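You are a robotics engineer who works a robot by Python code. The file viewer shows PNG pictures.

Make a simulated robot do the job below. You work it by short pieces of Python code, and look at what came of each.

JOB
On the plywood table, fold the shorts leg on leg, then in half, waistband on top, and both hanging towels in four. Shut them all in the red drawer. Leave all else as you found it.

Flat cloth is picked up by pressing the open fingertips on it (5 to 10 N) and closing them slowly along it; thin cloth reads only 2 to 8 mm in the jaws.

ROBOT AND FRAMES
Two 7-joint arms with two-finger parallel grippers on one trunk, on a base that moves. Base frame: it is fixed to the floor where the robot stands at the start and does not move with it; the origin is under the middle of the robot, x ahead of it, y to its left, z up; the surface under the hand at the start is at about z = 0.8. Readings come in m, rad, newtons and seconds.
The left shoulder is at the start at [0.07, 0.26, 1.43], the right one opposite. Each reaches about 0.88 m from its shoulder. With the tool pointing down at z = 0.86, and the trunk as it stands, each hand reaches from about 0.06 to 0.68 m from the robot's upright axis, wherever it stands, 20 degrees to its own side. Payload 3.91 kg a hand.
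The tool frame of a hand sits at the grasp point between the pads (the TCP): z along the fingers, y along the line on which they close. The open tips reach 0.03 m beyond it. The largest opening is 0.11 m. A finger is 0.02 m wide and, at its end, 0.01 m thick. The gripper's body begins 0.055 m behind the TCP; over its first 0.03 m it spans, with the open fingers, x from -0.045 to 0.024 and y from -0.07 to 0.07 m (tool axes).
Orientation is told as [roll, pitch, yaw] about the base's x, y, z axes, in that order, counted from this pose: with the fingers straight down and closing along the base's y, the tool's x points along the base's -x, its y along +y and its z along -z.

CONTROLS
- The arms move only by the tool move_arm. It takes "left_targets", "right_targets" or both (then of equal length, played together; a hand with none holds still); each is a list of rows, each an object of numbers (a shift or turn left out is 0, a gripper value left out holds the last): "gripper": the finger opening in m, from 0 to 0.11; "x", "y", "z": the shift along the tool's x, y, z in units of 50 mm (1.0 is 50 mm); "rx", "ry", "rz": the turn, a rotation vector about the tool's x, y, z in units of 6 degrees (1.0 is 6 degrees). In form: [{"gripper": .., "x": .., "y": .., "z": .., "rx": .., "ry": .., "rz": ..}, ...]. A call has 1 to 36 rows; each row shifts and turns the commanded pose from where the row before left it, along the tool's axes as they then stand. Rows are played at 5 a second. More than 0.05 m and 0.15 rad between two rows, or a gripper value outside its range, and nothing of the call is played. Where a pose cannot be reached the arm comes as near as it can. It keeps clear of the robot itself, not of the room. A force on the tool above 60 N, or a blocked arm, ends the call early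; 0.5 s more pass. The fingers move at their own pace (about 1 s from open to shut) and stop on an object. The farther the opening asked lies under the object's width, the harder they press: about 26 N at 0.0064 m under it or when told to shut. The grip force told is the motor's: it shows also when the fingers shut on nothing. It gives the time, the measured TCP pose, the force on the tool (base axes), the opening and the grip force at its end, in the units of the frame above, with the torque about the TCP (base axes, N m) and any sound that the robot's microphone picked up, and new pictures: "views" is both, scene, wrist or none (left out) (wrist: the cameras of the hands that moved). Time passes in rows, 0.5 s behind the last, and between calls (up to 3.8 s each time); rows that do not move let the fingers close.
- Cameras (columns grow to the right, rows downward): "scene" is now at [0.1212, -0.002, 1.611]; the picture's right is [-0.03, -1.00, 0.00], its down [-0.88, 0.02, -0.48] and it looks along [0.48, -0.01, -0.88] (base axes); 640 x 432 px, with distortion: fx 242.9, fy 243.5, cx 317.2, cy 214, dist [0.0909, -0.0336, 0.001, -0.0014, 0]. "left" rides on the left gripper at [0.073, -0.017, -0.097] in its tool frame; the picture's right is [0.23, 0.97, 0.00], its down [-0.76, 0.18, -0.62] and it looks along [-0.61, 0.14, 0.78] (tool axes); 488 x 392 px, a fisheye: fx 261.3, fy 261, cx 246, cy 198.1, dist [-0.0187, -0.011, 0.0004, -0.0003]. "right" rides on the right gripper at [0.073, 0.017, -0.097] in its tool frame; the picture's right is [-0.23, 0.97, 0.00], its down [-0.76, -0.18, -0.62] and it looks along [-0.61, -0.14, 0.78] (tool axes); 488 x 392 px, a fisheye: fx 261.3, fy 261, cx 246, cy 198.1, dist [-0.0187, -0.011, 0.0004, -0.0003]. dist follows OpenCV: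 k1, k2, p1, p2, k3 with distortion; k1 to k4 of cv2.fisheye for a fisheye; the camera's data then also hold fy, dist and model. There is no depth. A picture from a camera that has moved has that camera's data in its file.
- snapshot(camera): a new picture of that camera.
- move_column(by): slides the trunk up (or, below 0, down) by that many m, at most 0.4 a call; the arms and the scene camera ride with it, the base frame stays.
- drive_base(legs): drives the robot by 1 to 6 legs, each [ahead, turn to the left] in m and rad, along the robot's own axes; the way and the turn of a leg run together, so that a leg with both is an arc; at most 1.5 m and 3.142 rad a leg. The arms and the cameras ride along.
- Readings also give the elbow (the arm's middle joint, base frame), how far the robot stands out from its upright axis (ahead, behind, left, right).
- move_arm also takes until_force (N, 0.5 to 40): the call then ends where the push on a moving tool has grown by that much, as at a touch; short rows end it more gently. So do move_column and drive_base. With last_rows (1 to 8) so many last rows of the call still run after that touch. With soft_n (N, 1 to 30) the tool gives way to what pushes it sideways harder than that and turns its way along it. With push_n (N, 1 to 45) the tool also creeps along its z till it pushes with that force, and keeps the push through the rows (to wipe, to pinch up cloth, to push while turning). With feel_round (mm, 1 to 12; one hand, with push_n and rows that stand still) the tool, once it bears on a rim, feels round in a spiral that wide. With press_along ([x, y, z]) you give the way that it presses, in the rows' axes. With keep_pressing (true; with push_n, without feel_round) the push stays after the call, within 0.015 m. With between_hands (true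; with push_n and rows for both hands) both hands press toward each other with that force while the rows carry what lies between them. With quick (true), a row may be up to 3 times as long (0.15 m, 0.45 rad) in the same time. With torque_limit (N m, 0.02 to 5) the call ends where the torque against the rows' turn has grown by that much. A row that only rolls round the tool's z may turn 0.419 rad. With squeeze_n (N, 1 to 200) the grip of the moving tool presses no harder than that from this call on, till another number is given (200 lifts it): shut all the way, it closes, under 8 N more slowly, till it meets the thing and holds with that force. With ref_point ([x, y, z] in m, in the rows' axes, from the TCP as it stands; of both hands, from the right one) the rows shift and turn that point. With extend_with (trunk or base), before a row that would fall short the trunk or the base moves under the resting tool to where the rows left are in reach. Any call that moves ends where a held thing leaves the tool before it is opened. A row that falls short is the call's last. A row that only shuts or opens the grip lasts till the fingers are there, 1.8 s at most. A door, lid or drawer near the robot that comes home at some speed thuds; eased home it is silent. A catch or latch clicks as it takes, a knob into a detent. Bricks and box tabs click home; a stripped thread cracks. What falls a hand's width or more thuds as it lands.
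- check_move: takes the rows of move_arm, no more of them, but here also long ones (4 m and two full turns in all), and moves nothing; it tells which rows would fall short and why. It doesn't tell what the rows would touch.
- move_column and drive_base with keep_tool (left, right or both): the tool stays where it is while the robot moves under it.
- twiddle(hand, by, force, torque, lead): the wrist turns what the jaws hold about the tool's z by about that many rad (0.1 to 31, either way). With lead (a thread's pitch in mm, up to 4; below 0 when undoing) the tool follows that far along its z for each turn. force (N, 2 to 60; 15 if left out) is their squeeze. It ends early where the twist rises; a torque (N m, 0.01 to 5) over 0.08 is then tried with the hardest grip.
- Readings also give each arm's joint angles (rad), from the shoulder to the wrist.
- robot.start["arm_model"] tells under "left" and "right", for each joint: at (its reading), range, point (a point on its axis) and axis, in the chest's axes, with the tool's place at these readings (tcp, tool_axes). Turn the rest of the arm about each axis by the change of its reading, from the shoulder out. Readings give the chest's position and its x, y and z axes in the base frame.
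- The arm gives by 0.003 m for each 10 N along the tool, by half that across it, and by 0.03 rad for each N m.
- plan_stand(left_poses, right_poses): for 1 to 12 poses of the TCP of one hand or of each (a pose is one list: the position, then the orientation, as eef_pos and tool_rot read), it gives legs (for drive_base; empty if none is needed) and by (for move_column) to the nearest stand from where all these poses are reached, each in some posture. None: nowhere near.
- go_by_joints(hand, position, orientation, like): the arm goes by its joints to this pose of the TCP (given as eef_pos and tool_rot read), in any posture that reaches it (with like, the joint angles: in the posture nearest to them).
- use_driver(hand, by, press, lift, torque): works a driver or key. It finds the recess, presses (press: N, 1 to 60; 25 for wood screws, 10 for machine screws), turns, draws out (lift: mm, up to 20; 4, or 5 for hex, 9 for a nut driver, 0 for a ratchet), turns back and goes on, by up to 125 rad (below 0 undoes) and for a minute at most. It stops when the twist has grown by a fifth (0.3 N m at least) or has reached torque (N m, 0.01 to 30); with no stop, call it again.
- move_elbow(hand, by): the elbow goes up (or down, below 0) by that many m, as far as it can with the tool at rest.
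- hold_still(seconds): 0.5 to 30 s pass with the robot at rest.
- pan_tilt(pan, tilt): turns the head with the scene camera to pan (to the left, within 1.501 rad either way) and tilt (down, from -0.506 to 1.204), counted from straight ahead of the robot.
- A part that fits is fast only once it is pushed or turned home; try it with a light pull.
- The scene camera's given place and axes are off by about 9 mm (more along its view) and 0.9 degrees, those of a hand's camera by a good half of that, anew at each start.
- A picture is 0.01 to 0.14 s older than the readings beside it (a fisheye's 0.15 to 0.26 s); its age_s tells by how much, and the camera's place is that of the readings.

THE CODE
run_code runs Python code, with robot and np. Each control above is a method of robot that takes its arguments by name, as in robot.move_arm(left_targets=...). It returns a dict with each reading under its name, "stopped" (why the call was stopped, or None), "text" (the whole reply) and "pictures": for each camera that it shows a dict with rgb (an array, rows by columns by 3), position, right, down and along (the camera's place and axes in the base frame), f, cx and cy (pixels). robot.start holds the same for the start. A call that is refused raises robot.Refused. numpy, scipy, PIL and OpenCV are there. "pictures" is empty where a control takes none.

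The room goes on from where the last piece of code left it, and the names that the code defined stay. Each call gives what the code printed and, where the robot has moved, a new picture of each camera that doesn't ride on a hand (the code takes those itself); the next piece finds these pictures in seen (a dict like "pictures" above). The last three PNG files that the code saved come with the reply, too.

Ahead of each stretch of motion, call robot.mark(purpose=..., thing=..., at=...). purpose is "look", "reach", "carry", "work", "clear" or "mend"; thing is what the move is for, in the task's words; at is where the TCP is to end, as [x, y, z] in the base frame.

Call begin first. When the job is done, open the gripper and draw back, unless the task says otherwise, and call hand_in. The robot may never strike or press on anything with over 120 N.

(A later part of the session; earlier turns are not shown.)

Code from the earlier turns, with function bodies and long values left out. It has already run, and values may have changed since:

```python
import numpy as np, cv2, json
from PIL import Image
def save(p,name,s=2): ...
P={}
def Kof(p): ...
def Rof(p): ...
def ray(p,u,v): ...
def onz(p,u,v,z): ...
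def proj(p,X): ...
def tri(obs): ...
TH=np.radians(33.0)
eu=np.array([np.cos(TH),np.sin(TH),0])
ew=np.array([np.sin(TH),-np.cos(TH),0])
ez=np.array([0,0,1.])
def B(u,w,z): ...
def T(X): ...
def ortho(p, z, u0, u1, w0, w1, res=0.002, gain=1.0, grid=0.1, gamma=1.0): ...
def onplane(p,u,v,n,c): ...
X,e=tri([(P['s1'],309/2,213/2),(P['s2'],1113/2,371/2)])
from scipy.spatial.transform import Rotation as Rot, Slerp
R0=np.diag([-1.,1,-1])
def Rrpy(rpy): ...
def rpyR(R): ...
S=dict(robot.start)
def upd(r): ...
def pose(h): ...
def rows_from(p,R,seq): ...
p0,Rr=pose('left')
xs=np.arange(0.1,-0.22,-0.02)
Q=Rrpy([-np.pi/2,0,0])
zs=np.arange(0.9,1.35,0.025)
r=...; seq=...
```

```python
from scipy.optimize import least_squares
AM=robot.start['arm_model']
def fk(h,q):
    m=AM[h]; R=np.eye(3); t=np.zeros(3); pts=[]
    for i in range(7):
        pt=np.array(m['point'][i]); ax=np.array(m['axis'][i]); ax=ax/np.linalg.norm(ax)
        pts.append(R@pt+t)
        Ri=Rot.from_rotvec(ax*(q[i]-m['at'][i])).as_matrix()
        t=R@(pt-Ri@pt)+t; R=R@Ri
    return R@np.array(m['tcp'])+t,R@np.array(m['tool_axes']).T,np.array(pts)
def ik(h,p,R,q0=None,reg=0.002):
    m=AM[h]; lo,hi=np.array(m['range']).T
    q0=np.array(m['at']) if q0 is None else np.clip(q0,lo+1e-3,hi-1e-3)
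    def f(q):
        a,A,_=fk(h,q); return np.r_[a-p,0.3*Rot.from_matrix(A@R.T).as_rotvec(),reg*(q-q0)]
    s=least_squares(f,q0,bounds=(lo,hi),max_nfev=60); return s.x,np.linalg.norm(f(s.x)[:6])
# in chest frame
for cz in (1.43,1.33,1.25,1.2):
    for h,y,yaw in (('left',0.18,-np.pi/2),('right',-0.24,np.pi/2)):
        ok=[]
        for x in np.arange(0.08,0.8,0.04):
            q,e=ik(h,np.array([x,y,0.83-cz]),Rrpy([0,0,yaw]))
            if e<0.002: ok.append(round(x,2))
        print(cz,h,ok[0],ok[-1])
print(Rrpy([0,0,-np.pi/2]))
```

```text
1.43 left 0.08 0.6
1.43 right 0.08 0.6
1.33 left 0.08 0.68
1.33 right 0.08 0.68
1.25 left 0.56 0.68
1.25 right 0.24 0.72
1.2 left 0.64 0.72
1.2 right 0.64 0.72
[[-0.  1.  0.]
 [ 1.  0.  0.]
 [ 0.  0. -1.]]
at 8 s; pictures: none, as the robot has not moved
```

```python
from scipy.interpolate import PchipInterpolator
from scipy.spatial.transform import RotationSpline
def mkrows(W,v=0.04,wv=0.13,ease=True,hold=0):
    # W: {hand:[(p,R,g),...]} equal lengths
    hs=list(W); K=len(W[hs[0]]); full={}
    for h in hs:
        p,R=pose(h); full[h]=[(p,R,None)]+[(np.array(a,float),b,c) for a,b,c in W[h]]
    c=[0.]
    for k in range(K):
        d=max(max(np.linalg.norm(full[h][k+1][0]-full[h][k][0])/v,Rot.from_matrix(full[h][k][1].T@full[h][k+1][1]).magnitude()/wv) for h in hs)
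        c.append(c[-1]+max(d,0.05))
    c=np.array(c)
    n=max(1,int(np.ceil(c[-1])))
    while True:
        if ease and n>=3:
            sp=np.ones(n+1); sp[0]=0.5; sp[-1]=0.5
        else: sp=np.ones(n)
        ts=np.cumsum(sp)/sp.sum()*c[-1]; ts[-1]=c[-1]
        out={};ok=True;seqs={}
        for h in hs:
            pi=PchipInterpolator(c,np.array([a[0] for a in full[h]])); sl=Slerp(c,Rot.from_matrix([a[1] for a in full[h]]))
            gs=[a[2] for a in full[h]]; seq=[]
            for t in ts:
                k=min(K,max(1,int(np.searchsorted(c,t-1e-9))))
                g=None
                for j in range(1,k+1):
                    if gs[j] is not None: g=gs[j]
                seq.append((pi(t),sl(t).as_matrix(),g))
            seq+= [seq[-1]]*hold
            rows=rows_from(full[h][0][0],full[h][0][1],seq); seqs[h]=seq
            for r in rows:
                if np.linalg.norm([r['x'],r['y'],r['z']])>0.99 or np.radians(6)*np.linalg.norm([r['rx'],r['ry'],r['rz']])>0.148: ok=False
            out[h+'_targets']=rows
        if ok: return out
        n+=1
def brief(r):
    print('stopped:',r.get('stopped'))
    for h in('left','right'):
        print(h,'T',T(S[h+'_eef_pos']),'rpy',S[h+'_tool_rot'],'F',S[h+'_wrist_force'],'open',S[h+'_opening'],'grip',S[h+'_grip_force'],'elbowT',T(S[h+'_elbow']),'q',S[h+'_joint angles'])
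    print('base',S['robot x, y, heading'],'chest',T(S['chest position']),'t',S['clock'])
    known=set(robot.start.keys())
    for k in r:
        if k not in known: print('  +',k,':',r[k])
    tl=[l for l in r['text'].split('\n') if l.split(':')[0] not in r]
    if tl: print('  text:',tl)
def chk(W,**kw):
    rows=mkrows(W,**kw); r=robot.check_move(**rows); print(len(list(rows.values())[0]),'rows:',r['text']); return r['text'].startswith('every row')
def mv(W,v=0.04,wv=0.13,ease=True,hold=0,quiet=False,**kw):
    rows=mkrows(W,v,wv,ease,hold); r=upd(robot.move_arm(**rows,**kw))
    if not quiet: brief(r)
    return r
W={'left':[([0.48,0.2,0.97],Rrpy([0,0,-np.pi/2]),0.06)],'right':[([0.51,-0.23,0.97],Rrpy([0,0,np.pi/2]),0.06)]}
if chk(W):
    robot.mark(purpose="reach",thing="shorts",at=[0.48,0.2,0.97])
    r=mv(W)
```

```text
14 rows: right hand would fall short: row 3, 4, 5, 6, 7, 8, 9, 10, 11, 12, 13, 14 (row 3: the arm would meet the robot's body; short by 0.002 m and 0.052 rad; another posture of the arm reaches the last pose; with extend_with the robot looks for a place from which the rows are in reach)
at 8 s; pictures: scene
```

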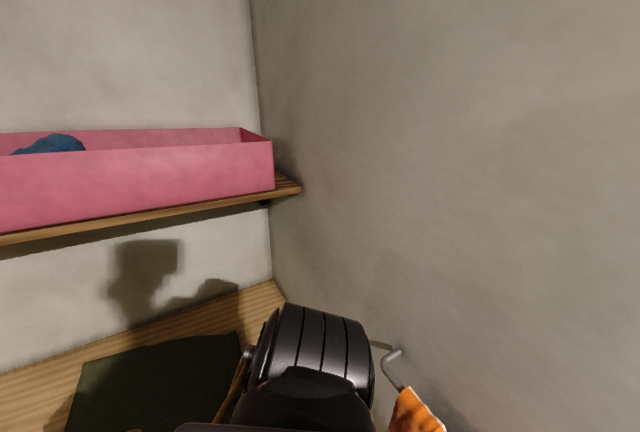

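```python
def Rt(yaw,pitch=0,roll=0,hd=0):
    # yaw about vertical first, then lean: pitch<0 points the fingers forward (heading hd), roll>0 points them to the left
    H=Rot.from_euler('z',hd).as_matrix()
    return H@Rot.from_euler('x',roll).as_matrix()@Rot.from_euler('y',pitch).as_matrix()@Rrpy([0,0,yaw])
print(Rt(0,-0.3)[:,2],Rt(0,0,0.3)[:,2])
for z,pt in ((0.91,0),(0.95,-0.25),(0.98,-0.4)):
    W={'left':[([0.52,0.2,z],Rt(-np.pi/2,pt),0.06)],'right':[([0.52,-0.23,z],Rt(np.pi/2,pt),0.06)]}
    chk(W)
```

```text
[ 0.2955  0.     -0.9553] [ 0.      0.2955 -0.9553]
14 rows: every row is in reach
14 rows: every row is in reach
14 rows: every row is in reach
at 8 s; pictures: scene
```

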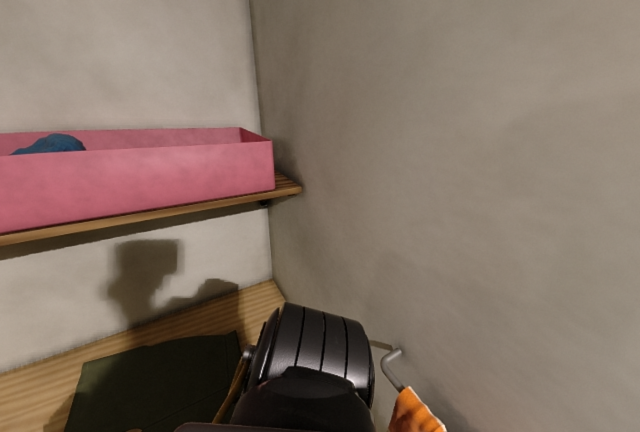

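```python
robot.mark(purpose="reach",thing="shorts",at=[0.52,0.2,0.98])
r=mv(W)
robot.mark(purpose="reach",thing="shorts",at=B(0.39,0.79,0.98).tolist())
r=upd(robot.drive_base(legs=[[0.08,0],[0.27*0.995,-0.992]])); brief(r)
p=r['pictures']['scene']; P['s5']=p; save(p,'s5.png')
```

```text
stopped: None
left T [0.5452 0.1158 0.98  ] rpy [0.398, -0.002, -1.571] F [0.0, 0.2, 1.6] open 0.0595 grip 0.1 elbowT [ 0.2784 -0.1221  1.063 ] q [0.178, -0.016, -0.021, 1.813, -0.663, -1.6, -0.89]
right T [0.3113 0.476  0.9802] rpy [-0.401, -0.003, 1.569] F [0.0, 0.1, 0.0] open 0.0598 grip 0.0 elbowT [-0.002   0.2968  1.061 ] q [0.159, -0.033, 0.072, 1.833, -0.583, -1.593, -1.061]
base [0.0007, 0.0066, -0.003] chest [0.0001 0.0002 1.4299] t 11.6
  + left joints allow a turn about the tool's z of : [2.618, -5.236]
  + right joints allow a turn about the tool's z of : [5.411, -2.443]
stopped: None
left T [0.3899 0.7886 0.9799] rpy [0.398, 0.0, -2.564] F [0.4, 0.0, 1.9] open 0.0595 grip 0.0 elbowT [0.446  0.4351 1.063 ] q [0.178, -0.012, -0.028, 1.815, -0.66, -1.6, -0.883]
right T [-0.0403  0.788   0.9799] rpy [-0.4, -0.004, 0.571] F [-0.3, 0.0, -0.4] open 0.0598 grip 0.1 elbowT [-0.0595  0.4276  1.061 ] q [0.159, -0.033, 0.073, 1.833, -0.583, -1.593, -1.063]
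base [0.3001, -0.1223, -1.001] chest [0.1907 0.2685 1.4299] t 15.6
at 16 s; pictures: scene, s5.png
```

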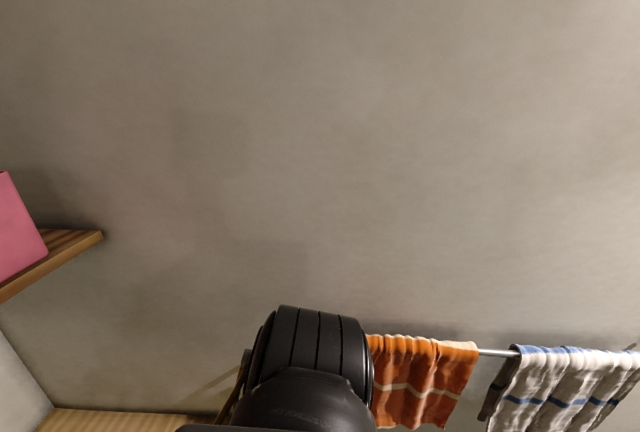

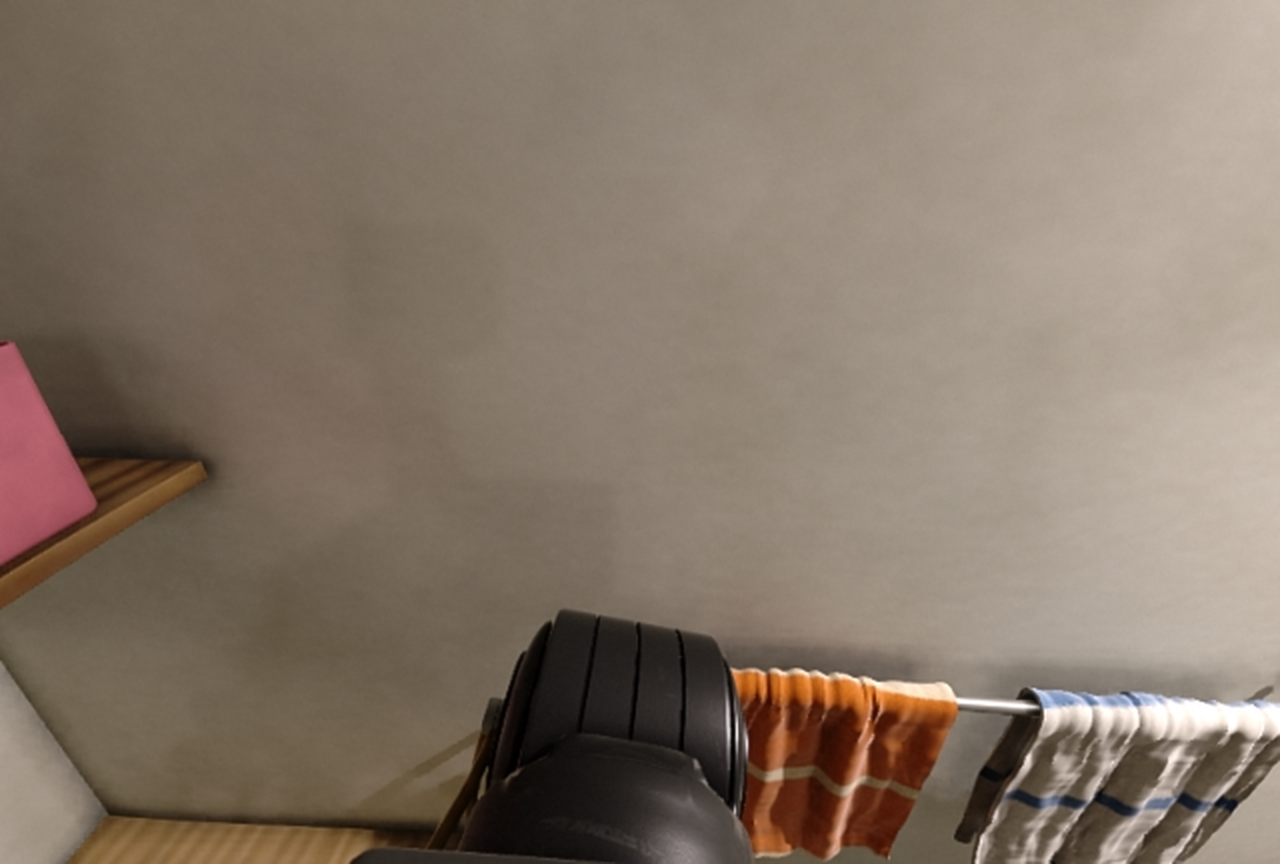

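```python
robot.mark(purpose="look",thing="shorts",at=S['left_eef_pos'])
r=upd(robot.pan_tilt(pan=0.0,tilt=1.15))
p=r['pictures']['scene']; P['s6']=p
def gam(p,g=0.6):
    q=dict(p); q['rgb']=(255*(p['rgb']/255.)**g).astype(np.uint8); return q
def snap(c,n=3):
    ps=[robot.snapshot(camera=c)['pictures'][c] for i in range(n)]
    q=dict(ps[-1]); q['rgb']=np.mean([a['rgb'] for a in ps],0).astype(np.uint8); return q
P['s6']=snap('scene');P['l1']=snap('left');P['r1']=snap('right')
Image.fromarray(ortho(P['s6'],0.8,-0.4,1.0,0.3,1.2,0.00125,gamma=0.6)).save('a.png')
save(gam(P['l1']),'b.png');save(gam(P['r1']),'c.png')
```

```text
at 18 s; pictures: scene, a.png, b.png, c.png
```

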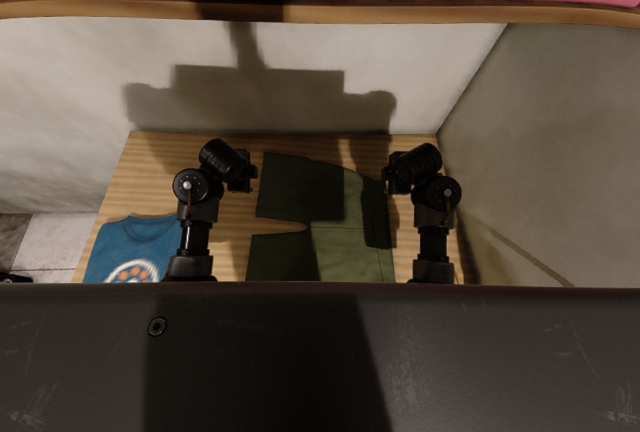

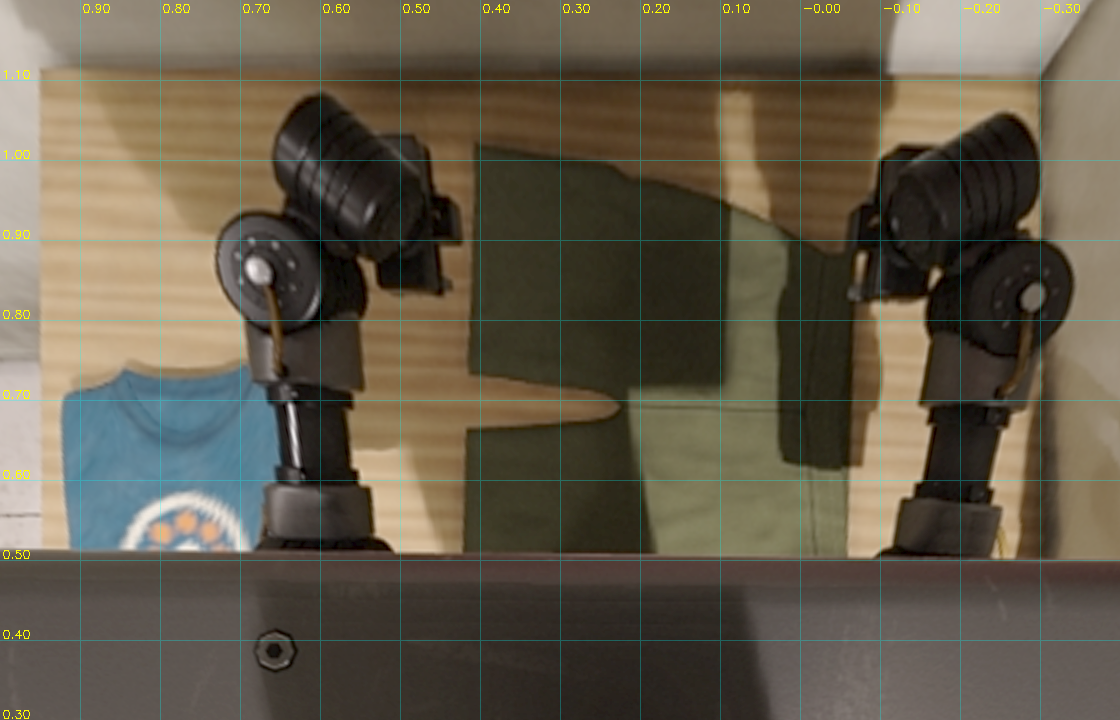

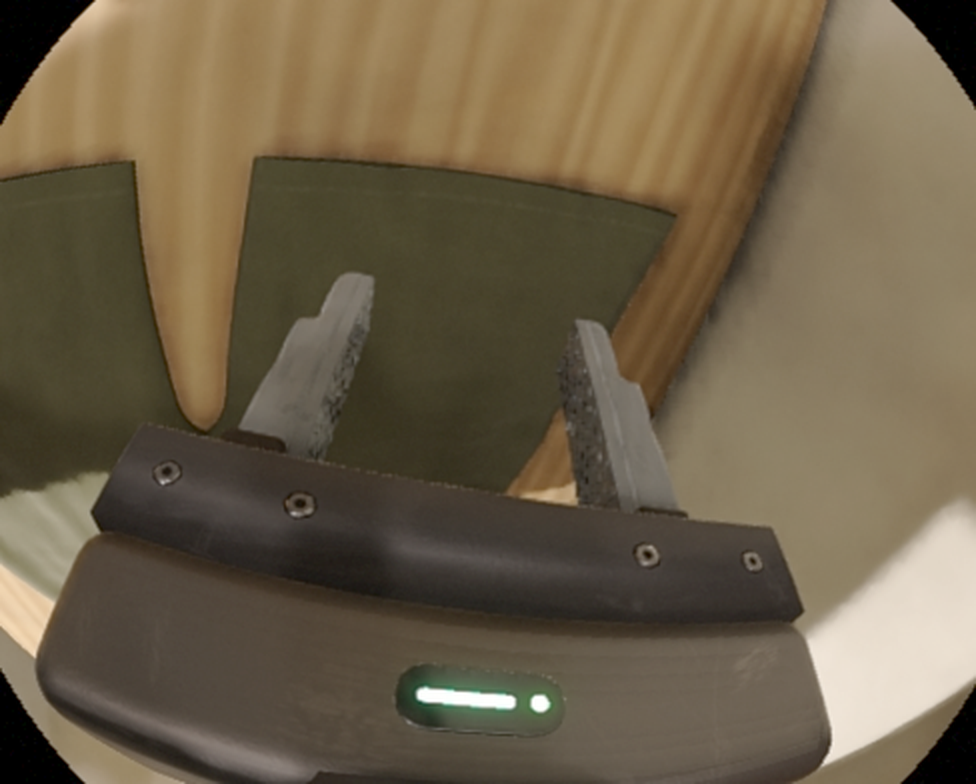

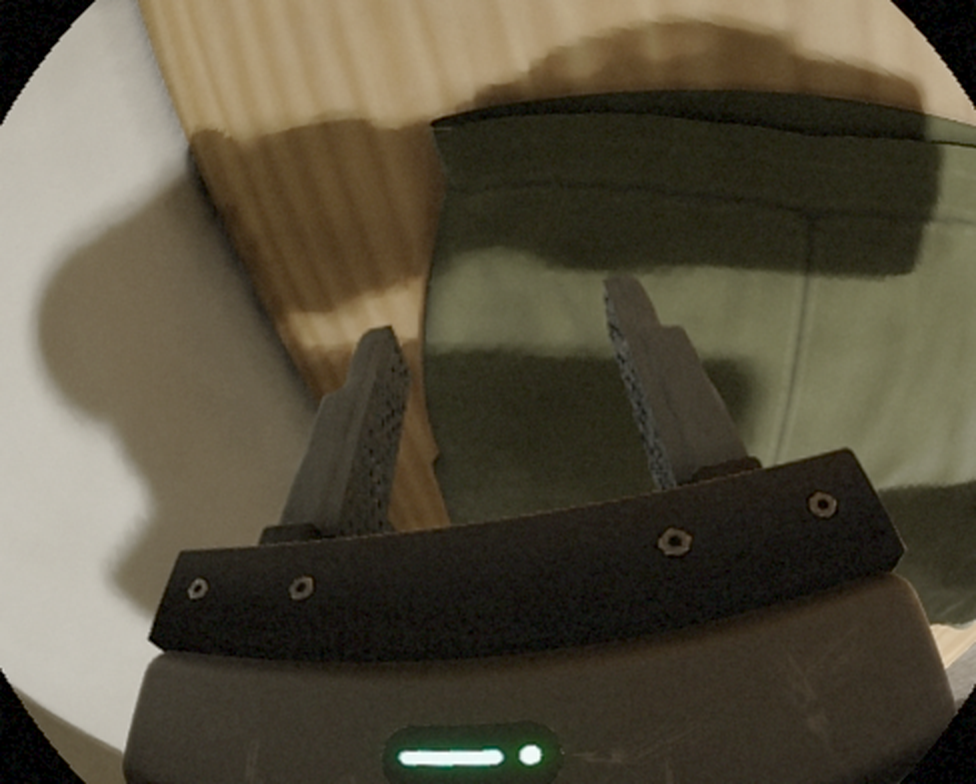

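```python
def crop(p,x0,y0,x1,y1,s=6,g=0.6,pts=None,step=10):
    im=(255*(p['rgb']/255.)**g).astype(np.uint8)[y0:y1,x0:x1]
    im=cv2.resize(im,None,fx=s,fy=s,interpolation=cv2.INTER_CUBIC).copy()
    for x in range((x0//step+1)*step,x1,step):
        X=int((x-x0+0.5)*s); cv2.line(im,(X,0),(X,6),(255,255,0),1)
        if x%(2*step)==0: cv2.putText(im,str(x),(X-12,18),0,0.4,(255,255,0),1)
    for y in range((y0//step+1)*step,y1,step):
        Y=int((y-y0+0.5)*s); cv2.line(im,(0,Y),(6,Y),(255,255,0),1)
        if y%(2*step)==0: cv2.putText(im,str(y),(8,Y+4),0,0.4,(255,255,0),1)
    if pts is not None:
        for u,v in pts: cv2.circle(im,(int((u-x0+0.5)*s),int((v-y0+0.5)*s)),3,(255,0,0),1)
    return im
def tips(h,g=None):
    p,R=pose(h); g=S[h+'_opening'] if g is None else g
    return np.array([p+R@np.array([x,sy*(g/2+t),0.03]) for sy in(-1,1) for t in(0,0.01) for x in(-0.01,0.01)])
a=crop(P['l1'],140,120,340,220,5,pts=proj(P['l1'],tips('left'))); b=crop(P['r1'],150,120,350,220,5,pts=proj(P['r1'],tips('right')))
Image.fromarray(np.vstack([a,b])).save('a.png')
for n,obs in dict(A=[(P['s6'],264.5,152),(P['l1'],338,106.7)],Bf=[(P['s6'],256,217),(P['l1'],127.2,78.2)],Bn=[(P['s6'],252,234),(P['l1'],66.7,80.2)],A2=[(P['scene'],456.2,147.7),(P['l1'],338,106.7)],D=[(P['scene'],543.2,249.2),(P['r1'],215.2,61.2)]).items():
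    X,e=tri(obs); print(n,T(X),e,[T(onz(*o,0.8)) for o in obs])
Image.fromarray(ortho(P['l1'],0.8,-0.2,0.6,0.3,1.2,0.001,gamma=0.6,grid=0.05)).save('b.png')
Image.fromarray(ortho(P['r1'],0.8,-0.35,0.45,0.3,1.2,0.001,gamma=0.6,grid=0.05)).save('c.png')
```

```text
A [0.394  0.9901 0.8271] [0.0043, 0.0043] [array([0.4033, 1.0165, 0.8   ]), array([0.3854, 1.013 , 0.8   ])]
Bf [0.4025 0.729  0.8145] [0.006, 0.006] [array([0.41  , 0.7303, 0.8   ]), array([0.3947, 0.7335, 0.8   ])]
Bn [0.4068 0.6672 0.8136] [0.0087, 0.0087] [array([0.4171, 0.6661, 0.8   ]), array([0.3968, 0.6695, 0.8   ])]
A2 [0.3888 0.999  0.8055] [0.0056, 0.0056] [array([0.3898, 0.9968, 0.8   ]), array([0.3854, 1.013 , 0.8   ])]
D [-0.0804  0.898   0.7793] [0.0078, 0.0078] [array([-0.0802,  0.8693,  0.8   ]), array([-0.0776,  0.8924,  0.8   ])]
at 18 s; pictures: a.png, b.png, c.png
```

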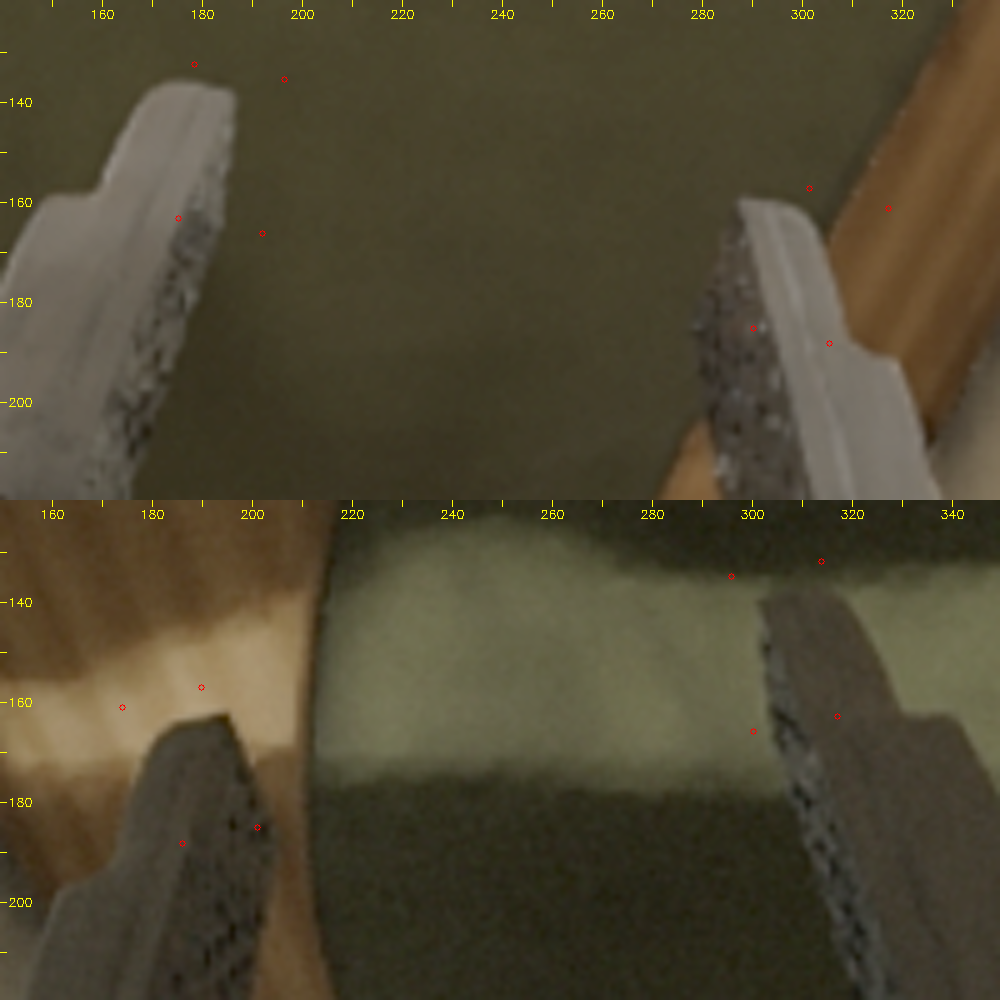

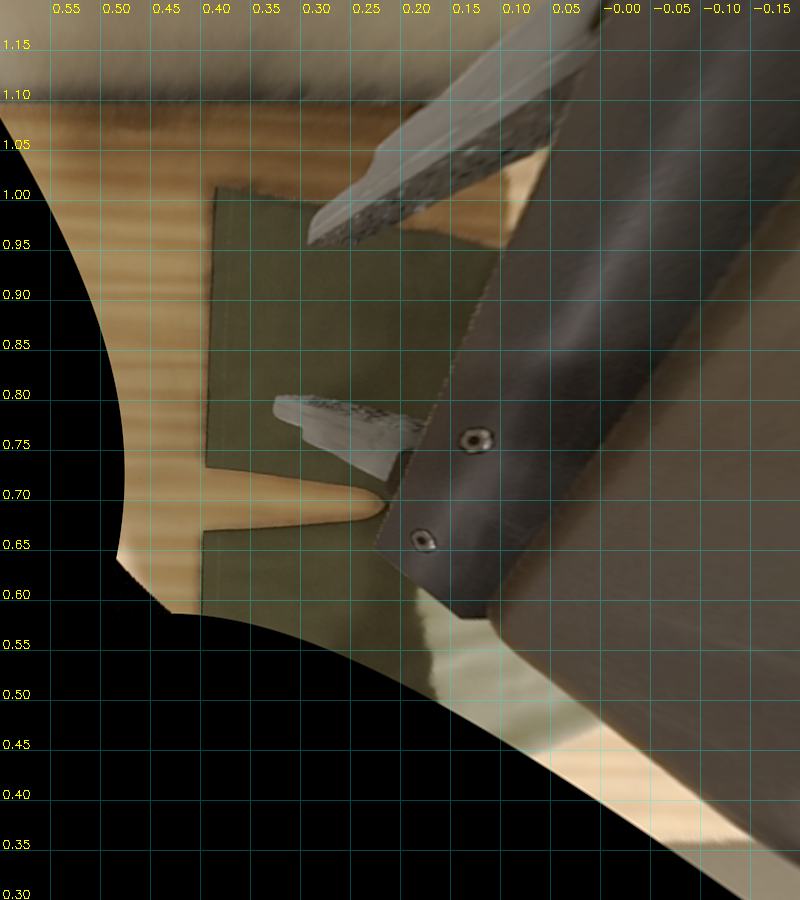

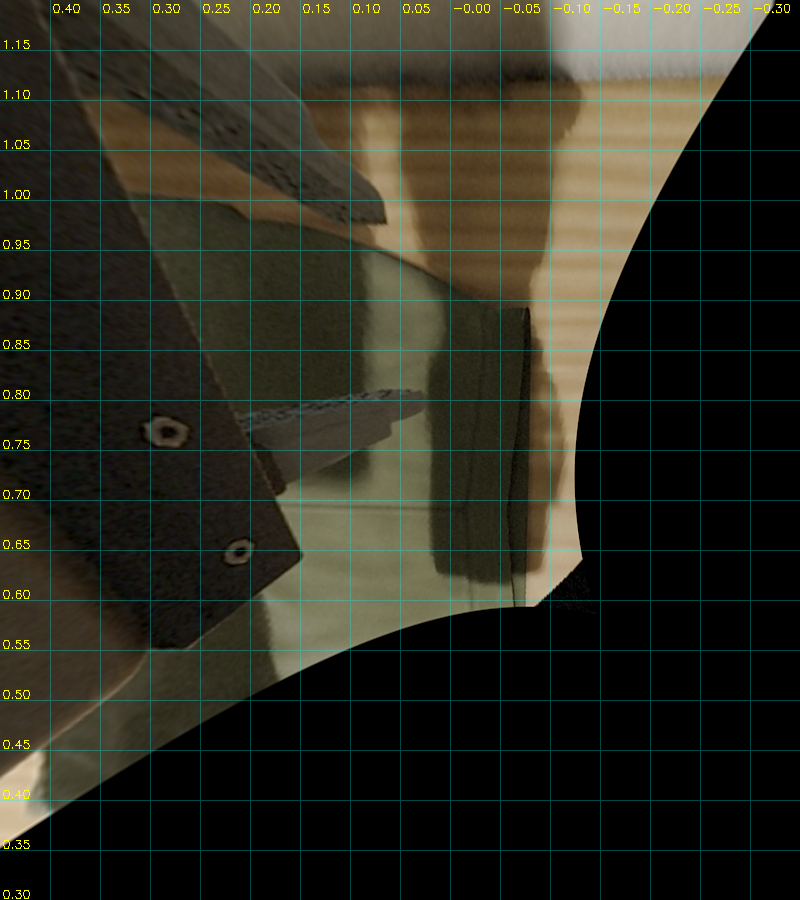

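```python
def tiles(items,R=14,s=8,g=0.55,cols=5):
    ims=[]
    for name,p,u,v in items:
        M=np.array([[s,0,(R-u)*s],[0,s,(R-v)*s]],float)
        im=cv2.warpAffine((255*(p['rgb']/255.)**g).astype(np.uint8),M,(2*R*s,2*R*s),flags=cv2.INTER_CUBIC)
        c=R*s; cv2.circle(im,(c,c),2,(255,0,0),-1); cv2.putText(im,name,(3,12),0,0.45,(255,255,0),1); ims.append(im)
    while len(ims)%cols: ims.append(np.zeros_like(ims[0]))
    return np.vstack([np.hstack(ims[i:i+cols]) for i in range(0,len(ims),cols)])
OBS=[('A','scene',456.2,147.7),('A','s1',238.7,268.7),('A','s6',264.5,152),('A','l1',338,106.7),('A','s2',530.2,394.7),('A','s4',82.2,361.7),
('Bf','s6',256,217),('Bf','l1',127.2,78.2),('Bn','s6',252,234),('Bn','l1',66.7,80.2),('C','scene',337.2,217.2),('C','right',402.7,137.2),
('D','scene',543.2,249.2),('D','s1',339.2,289.2),('D','r1',215.2,61.2),('D','s4',235.2,330.2),
('bl','scene',387.2,78.7),('bl','s1',133.7,258.2),('bl','s2',422.2,295.2),('bl','s6',130,131),
('br','s1',380.7,256.7),('br','s4',272.2,279.2),('br','s5',53.7,407.2),('br','s6',436,135),('fl','scene',258.7,140.7),('fl','s2',291.7,343.7),
('cr','s6',308,227),('cr','l1',103,214),('cr','s1',264.2,331.2),('cr','right',78.7,208.2)]
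Image.fromarray(tiles([(a+' '+b,P[b],u,v) for a,b,u,v in OBS],R=12,cols=6)).save('a.png')
```

```text
at 18 s; pictures: a.png
```

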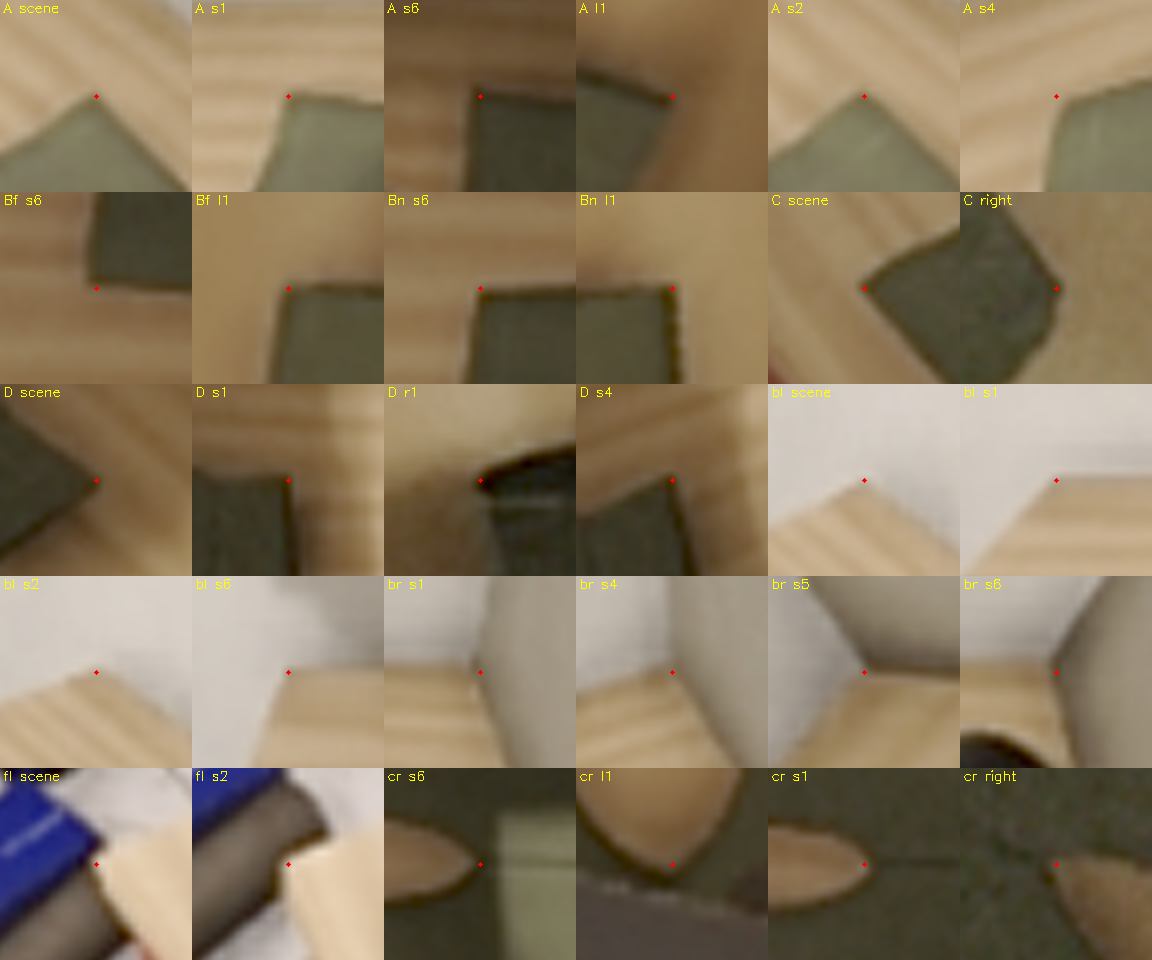

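```python
fix={('A','s6'):(263.5,151),('A','s4'):(83,362.2),('Bf','s6'):(255,216.5),('br','s6'):(436,134),('br','s1'):(380.3,255.9),('cr','s1'):(265,331.2),('bl','s6'):(130,130.6)}
OBS=[(a,b)+fix.get((a,b),(u,v)) for a,b,u,v in OBS]
def camof(k): return 'left' if k[0]=='l' else 'right' if k[0]=='r' else 'scene'
CAL={c:np.zeros(6) for c in('scene','left','right')}
def corr(p,c):
    R=Rof(p); q=dict(p); q['position']=np.array(p['position'])+R@c[:3]; R2=R@Rot.from_rotvec(c[3:]).as_matrix()
    q['right'],q['down'],q['along']=R2.T; return q
FIX=[('l1',tips('left')[1],186.5,137.7),('l1',tips('left')[5],287.3,159.3),('r1',tips('right')[1],195,162.3),('r1',tips('right')[5],301.7,139.5)]
def ba(OBS,FIX,zprior=(0.8,0.03),verbose=True):
    names=sorted({o[0] for o in OBS}); x0=[]
    for n in names:
        o=[o for o in OBS if o[0]==n]; x0+=list(tri([(P[a[1]],a[2],a[3]) for a in o])[0] if n.startswith('_') else onz(P[o[0][1]],o[0][2],o[0][3],0.8))
    x0=np.r_[np.zeros(18),0.8,x0]
    def f(x):
        C=dict(scene=x[:6],left=x[6:12],right=x[12:18]); Xs=dict(zip(names,x[19:].reshape(-1,3))); e=[]
        for n,k,u,v in OBS: e+=list((proj(corr(P[k],C[camof(k)]),Xs[n])[0]-(u,v))/(2.0 if n=='cr' else 0.7))
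        for k,X,u,v in FIX: e+=list((proj(corr(P[k],C[camof(k)]),X)[0]-(u,v))/1.5)
        for n in names:
            if not n.startswith('_'): e.append((Xs[n][2]-x[18]-(0.003 if n not in('bl','br','fl') else 0))/0.001)
        e+=list(x[:3]/0.006)+list(x[3:6]/0.01)+list(x[6:9]/0.0035)+list(x[9:12]/0.006)+list(x[12:15]/0.0035)+list(x[15:18]/0.006)+[(x[18]-zprior[0])/zprior[1]]
        return np.array(e)
    s=least_squares(f,x0,loss='soft_l1',f_scale=2); x=s.x
    if verbose:
        print('cal',x[:18].reshape(3,6),'zt',x[18])
        for n,X in zip(names,x[19:].reshape(-1,3)): print(n,T(X))
        print([(o[0],o[1],tuple(np.round(e*0.7,1).tolist())) for o,e in zip(OBS,s.fun[:2*len(OBS)].reshape(-1,2))], s.fun[2*len(OBS):2*len(OBS)+2*len(FIX)]*1.5)
    return dict(scene=x[:6],left=x[6:12],right=x[12:18]),x[18],dict(zip(names,x[19:].reshape(-1,3)))
CAL,ZT,PT=ba(OBS,FIX)
def C(k): return corr(P[k],CAL[camof(k)])
Image.fromarray(ortho(C('scene'),ZT+0.003,-0.2,0.6,0.25,1.15,0.001,gamma=0.55,grid=0.05)).save('a.png')
Image.fromarray(ortho(C('s6'),ZT+0.003,-0.2,0.6,0.25,1.15,0.001,gamma=0.55,grid=0.05)).save('b.png')
Image.fromarray(ortho(C('right'),ZT+0.003,-0.2,0.6,0.25,1.15,0.001,gamma=0.5,grid=0.05)).save('c.png')
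```

```text
cal [[ 0.001  -0.001   0.0045  0.0043  0.0135 -0.0134]
 [ 0.0066  0.0011 -0.0084  0.006   0.0026 -0.0056]
 [-0.0025 -0.0024 -0.0008  0.0011 -0.0046 -0.0018]] zt 0.7989879749182688
A [0.3936 1.0207 0.8025]
Bf [0.3994 0.7353 0.8018]
Bn [0.4011 0.6696 0.8019]
C [0.406  0.385  0.8021]
D [-0.0815  0.8948  0.8021]
bl [0.9275 1.1023 0.7989]
br [-0.3172  1.1215  0.799 ]
cr [0.2146 0.6975 0.8016]
fl [0.9145 0.3275 0.799 ]
[('A', 'scene', (-0.1, 0.2)), ('A', 's1', (0.5, -0.0)), ('A', 's6', (0.3, -0.1)), ('A', 'l1', (0.3, -0.6)), ('A', 's2', (0.2, 0.2)), ('A', 's4', (0.5, 0.7)), ('Bf', 's6', (-0.2, -0.5)), ('Bf', 'l1', (-0.1, 0.0)), ('Bn', 's6', (0.2, -0.5)), ('Bn', 'l1', (-0.2, -0.1)), ('C', 'scene', (-0.2, 0.1)), ('C', 'right', (-0.1, 0.0)), ('D', 'scene', (-0.4, 0.3)), ('D', 's1', (-0.1, -0.1)), ('D', 'r1', (-0.1, -0.1)), ('D', 's4', (-0.3, 0.1)), ('bl', 'scene', (0.3, 0.0)), ('bl', 's1', (-0.6, 0.3)), ('bl', 's2', (0.9, -0.1)), ('bl', 's6', (-0.1, 0.2)), ('br', 's1', (-0.5, 0.3)), ('br', 's4', (-0.1, -0.9)), ('br', 's5', (0.4, -0.1)), ('br', 's6', (-0.3, -0.2)), ('fl', 'scene', (0.3, -0.6)), ('fl', 's2', (-0.3, 0.4)), ('cr', 's6', (-0.5, -0.2)), ('cr', 'l1', (-0.4, 0.4)), ('cr', 's1', (-0.2, 0.1)), ('cr', 'right', (-0.3, 0.5))] [ 1.0744  0.8531 -0.144  -0.1609  0.5669 -0.8261 -0.2209  0.4589]
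at 18 s; pictures: a.png, b.png, c.png
```

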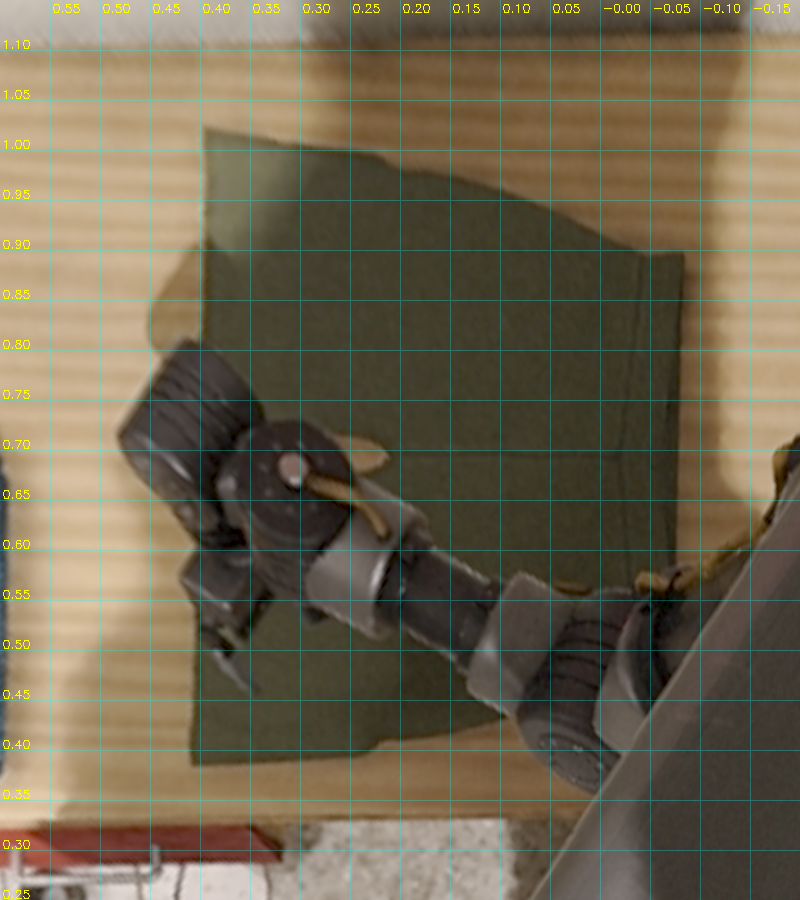

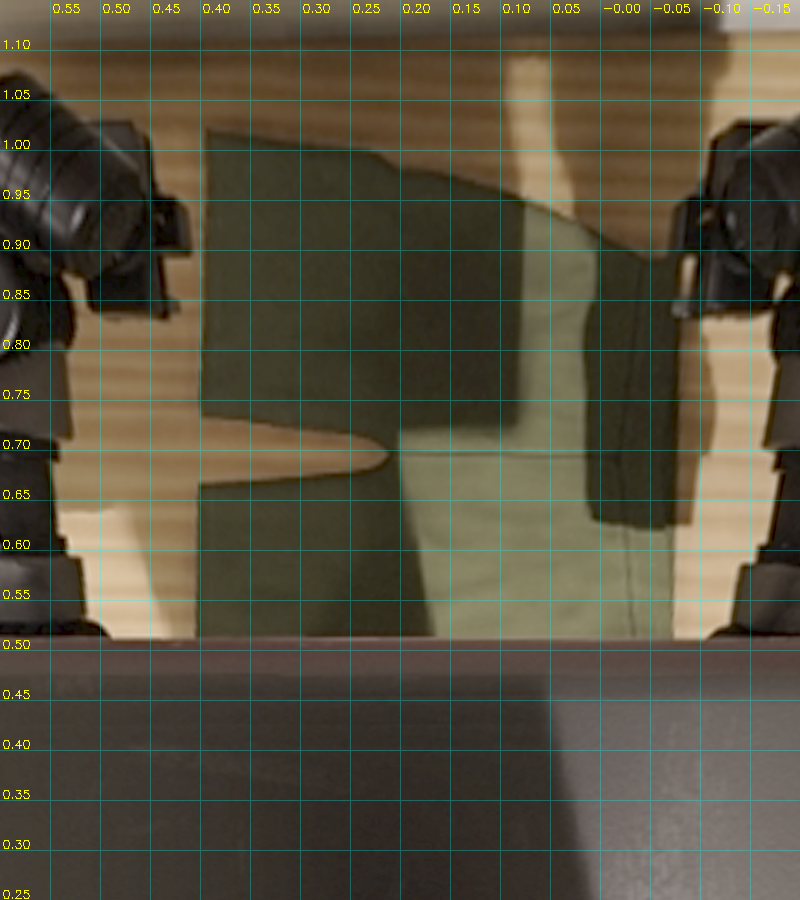

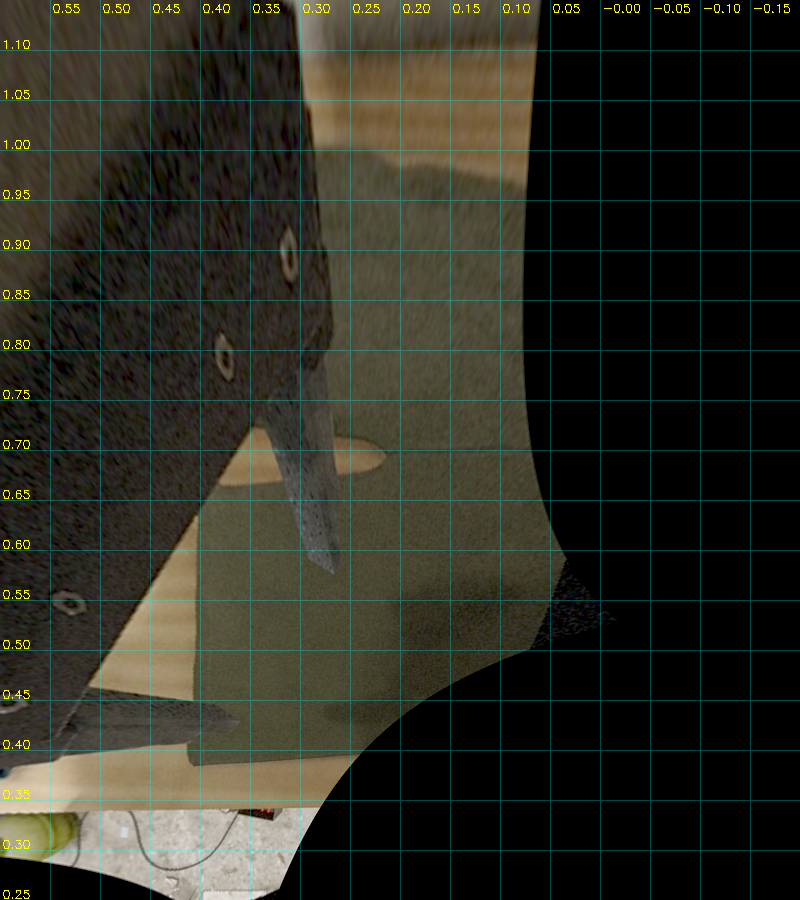

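```python
HD=TH-np.pi/2
def RT(yaw,pitch=0,roll=0): return Rt(yaw,pitch,roll,HD)
def tip2tcp(X,R): return np.array(X)-0.03*R[:,2]
def fold_arc(P0,P1,n=12,peak=0.88,e=1.45):
    # tip path from P0 to P1 over their middle
    P0=np.array(P0);P1=np.array(P1); m=(P0+P1)/2; d=np.linalg.norm((P1-P0)[:2])/2; out=[]
    for t in np.linspace(0,np.pi,n+1)[1:]:
        c,s=np.cos(t),np.sin(t); r=(abs(c)**e+abs(s/peak)**e)**(-1/e)
        out.append(m+(P0-m)*r*c+ez*d*r*s)
    return out
def tochest(X,R,axis,hd):
    H=Rot.from_euler('z',hd).as_matrix(); return H.T@(np.array(X)-axis),H.T@R
def simpath(h,wps,axis,hd,q0=None,show=True):
    q=np.array(S[h+'_joint angles']) if q0 is None else q0; res=[]
    for X,R,*_ in wps:
        a,A=tochest(X,R,axis,hd); q,e=ik(h,a,A,q); el=fk(h,q)[2][3]
        res.append((e,q,Rot.from_euler('z',hd).apply(el)+axis))
        if show: print(T(X),round(e,4),q.round(2),T(res[-1][2]).round(2))
    return res
tilt=[0,-0.15,-0.35,-0.55,-0.75,-0.85,-0.85,-0.85,-0.8,-0.75,-0.7,-0.65]
for aw,cz in((0.2685,1.26),(0.31,1.30)):
    axis=B(0.1907,aw,cz)
    wl=[(B(0.36,0.98,0.83),RT(-np.pi/2))]+[(tip2tcp(X,RT(-np.pi/2,t)),RT(-np.pi/2,t)) for X,t in zip(fold_arc(B(0.36,0.955,0.8),B(0.37,0.445,0.815)),tilt)]
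    wr=[(B(-0.045,0.858,0.83),RT(np.pi/2))]+[(tip2tcp(X,RT(np.pi/2,t)),RT(np.pi/2,t)) for X,t in zip(fold_arc(B(-0.045,0.833,0.8),B(-0.04,0.555,0.815)),tilt)]
    print(aw,cz); simpath('left',wl,axis,HD); simpath('right',wr,axis,HD)
```

```text
0.2685 1.26
[0.36 0.98 0.83] 0.0008 [ 1.1  -0.11 -0.08  0.25 -0.08 -1.35 -1.35] [0.41 0.69 1.12]
[0.3605 0.9277 0.8918] 0.0 [ 0.79 -0.11 -0.07  1.08 -0.11 -1.88 -1.34] [0.41 0.63 1.02]
[0.3613 0.8846 0.9408] 0.0057 [ 0.64 -0.09 -0.16  1.52 -0.   -2.01 -1.39] [0.41 0.59 0.98]
[0.3621 0.8376 0.9792] 0.0154 [ 0.5  -0.04 -0.23  1.89 -0.   -2.01 -1.34] [0.43 0.55 0.94]
[0.363  0.7884 1.0102] 0.0125 [ 0.4   0.05 -0.33  2.19 -0.   -2.01 -1.24] [0.46 0.51 0.92]
[0.3639 0.7351 1.035 ] 0.0003 [ 0.24 -0.31  0.04  2.47 -0.64 -2.01 -1.17] [0.33 0.45 0.92]
[0.365  0.6775 1.0517] 0.0481 [ 0.48  0.39 -0.8   2.51 -0.03 -2.01 -0.68] [0.57 0.52 0.95]
[0.3661 0.622  1.0361] 0.085 [ 0.71  0.54 -1.31  2.51 -0.   -2.01 -0.22] [0.62 0.57 1.01]
[0.367  0.5734 1.0106] 0.1022 [ 1.06  0.5  -1.99  2.51 -0.   -2.01  0.37] [0.61 0.63 1.08]
[0.3679 0.5306 0.9807] 0.1052 [ 0.95  0.5  -2.04  2.51 -0.2  -2.01  0.59] [0.61 0.61 1.05]
[0.3687 0.4905 0.9442] 0.0942 [ 0.16  0.54 -1.19  2.51 -1.02 -2.01  0.62] [0.62 0.4  0.93]
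[0.3695 0.453  0.8982] 0.0659 [-0.19  0.45 -0.88  2.51 -1.47 -2.01  0.77] [0.59 0.29 0.91]
[0.37   0.4268 0.8389] 0.0196 [-0.23  0.51 -0.96  2.51 -1.47 -2.01  0.86] [0.62 0.28 0.92]
[-0.045  0.858  0.83 ] 0.0 [ 0.55 -0.09  0.17  1.34 -0.5  -1.92 -1.19] [-0.04  0.56  0.95]
[-0.0447  0.8181  0.8641] 0.0153 [ 0.44 -0.02 -0.04  1.59 -0.01 -2.01 -1.52] [-0.06  0.53  0.93]
[-0.0444  0.7926  0.8911] 0.0148 [ 0.34 -0.01 -0.06  1.85  0.   -2.01 -1.51] [-0.06  0.49  0.91]
[-0.0439  0.7643  0.912 ] 0.0 [ 0.23  0.01 -0.08  2.1  -0.01 -1.99 -1.48] [-0.07  0.46  0.9 ]
[-0.0435  0.735   0.9283] 0.0 [ 0.09  0.04 -0.11  2.3  -0.04 -1.84 -1.41] [-0.08  0.4   0.89]
[-0.043   0.7038  0.9407] 0.0 [-0.07  0.1  -0.11  2.45 -0.2  -1.63 -1.23] [-0.1   0.34  0.88]
[-0.0425  0.6715  0.9496] 0.0128 [ 0.64  0.9  -1.32  2.51 -0.2  -1.6   0.05] [-0.35  0.5   1.06]
[-0.042   0.6412  0.9419] 0.0269 [ 1.51  0.54 -2.57  2.51 -0.07 -1.7   0.87] [-0.25  0.67  1.21]
[-0.0415  0.6148  0.9286] 0.0317 [ 1.41  0.48 -2.57  2.51 -0.19 -1.82  1.03] [-0.23  0.67  1.18]
[-0.0411  0.5919  0.9134] 0.0329 [ 1.33  0.47 -2.57  2.51 -0.21 -1.85  1.05] [-0.23  0.67  1.15]
[-0.0406  0.5705  0.8945] 0.0286 [ 1.26  0.47 -2.57  2.51 -0.23 -1.87  1.07] [-0.23  0.66  1.13]
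[-0.0403  0.5505  0.8704] 0.0173 [ 1.2   0.47 -2.57  2.51 -0.26 -1.87  1.1 ] [-0.23  0.65  1.11]
[-0.04    0.5368  0.8389] 0.0 [ 1.15  0.48 -2.57  2.5  -0.29 -1.83  1.13] [-0.23  0.64  1.1 ]
0.31 1.3
[0.36 0.98 0.83] 0.0001 [ 0.85 -0.07 -0.1   0.64 -0.37 -1.49 -1.09] [0.42 0.68 1.07]
[0.3605 0.9277 0.8918] 0.0 [ 0.65 -0.13  0.03  1.22 -0.41 -1.89 -1.12] [0.4  0.63 1.02]
[0.3613 0.8846 0.9408] 0.0005 [ 0.5  -0.09 -0.14  1.65 -0.1  -2.01 -1.32] [0.41 0.59 0.98]
[0.3621 0.8376 0.9792] 0.0047 [ 0.37 -0.01 -0.27  2.   -0.01 -2.01 -1.3 ] [0.44 0.54 0.96]
[0.363  0.7884 1.0102] 0.0 [ 0.26  0.07 -0.34  2.29 -0.08 -2.   -1.15] [0.47 0.51 0.94]
[0.3639 0.7351 1.035 ] 0.0063 [ 0.31  0.38 -0.7   2.51 -0.04 -1.95 -0.76] [0.57 0.51 0.97]
[0.365  0.6775 1.0517] 0.0613 [ 0.77  0.56 -1.43  2.51 -0.01 -2.01 -0.12] [0.63 0.62 1.06]
[0.3661 0.622  1.0361] 0.0872 [ 1.09  0.49 -2.05  2.51 -0.   -2.01  0.42] [0.6  0.68 1.13]
[0.367  0.5734 1.0106] 0.0961 [ 0.46  0.57 -1.4   2.51 -0.77 -2.01  0.57] [0.63 0.53 1.  ]
[0.3679 0.5306 0.9807] 0.0913 [-0.07  0.41 -0.87  2.51 -1.41 -2.01  0.68] [0.58 0.37 0.94]
[0.3687 0.4905 0.9442] 0.074 [-0.15  0.47 -0.92  2.51 -1.47 -2.01  0.81] [0.6  0.34 0.95]
[0.3695 0.453  0.8982] 0.0477 [-0.2   0.53 -1.    2.51 -1.47 -2.01  0.89] [0.62 0.33 0.96]
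[0.37   0.4268 0.8389] 0.0361 [-0.18  0.58 -1.13  2.46 -1.47 -2.01  1.03] [0.63 0.33 0.97]
[-0.045  0.858  0.83 ] 0.0 [ 0.41 -0.09  0.17  1.44 -0.53 -1.87 -1.18] [-0.04  0.56  0.97]
[-0.0447  0.8181  0.8641] 0.0015 [ 0.31 -0.03 -0.03  1.7  -0.05 -2.01 -1.49] [-0.06  0.52  0.95]
[-0.0444  0.7926  0.8911] 0.0 [ 0.21 -0.03 -0.04  1.94 -0.06 -2.   -1.48] [-0.06  0.49  0.94]
[-0.0439  0.7643  0.912 ] 0.0 [ 0.07 -0.01 -0.06  2.16 -0.07 -1.88 -1.45] [-0.07  0.44  0.92]
[-0.0435  0.735   0.9283] 0.0 [-0.09  0.04 -0.09  2.34 -0.13 -1.7  -1.35] [-0.08  0.38  0.92]
[-0.043   0.7038  0.9407] 0.0001 [-0.25 -0.03  0.1   2.47 -0.63 -1.45 -1.02] [-0.06  0.32  0.93]
[-0.0425  0.6715  0.9496] 0.008 [-0.44 -0.35  0.11  2.51 -0.04 -1.2  -1.9 ] [0.06 0.26 0.96]
[-0.042   0.6412  0.9419] 0.0161 [-0.57 -0.27  0.04  2.51 -0.   -1.08 -1.85] [0.03 0.21 0.98]
[-0.0415  0.6148  0.9286] 0.0144 [-0.68 -0.22  0.01  2.51 -0.   -0.97 -1.79] [0.01 0.17 0.99]
[-0.0411  0.5919  0.9134] 0.0119 [-0.75 -0.21  0.01  2.51 -0.   -0.95 -1.79] [0.01 0.15 1.01]
[-0.0406  0.5705  0.8945] 0.0042 [-0.81 -0.21  0.    2.51 -0.   -0.95 -1.78] [0.01 0.13 1.02]
[-0.0403  0.5505  0.8704] 0.0 [-0.85 -0.2   0.    2.48 -0.   -0.93 -1.77] [0.   0.12 1.03]
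[-0.04    0.5368  0.8389] 0.0 [-0.87 -0.19  0.01  2.4  -0.   -0.88 -1.76] [0.   0.12 1.04]
at 18 s; pictures: none, as the robot has not moved
```

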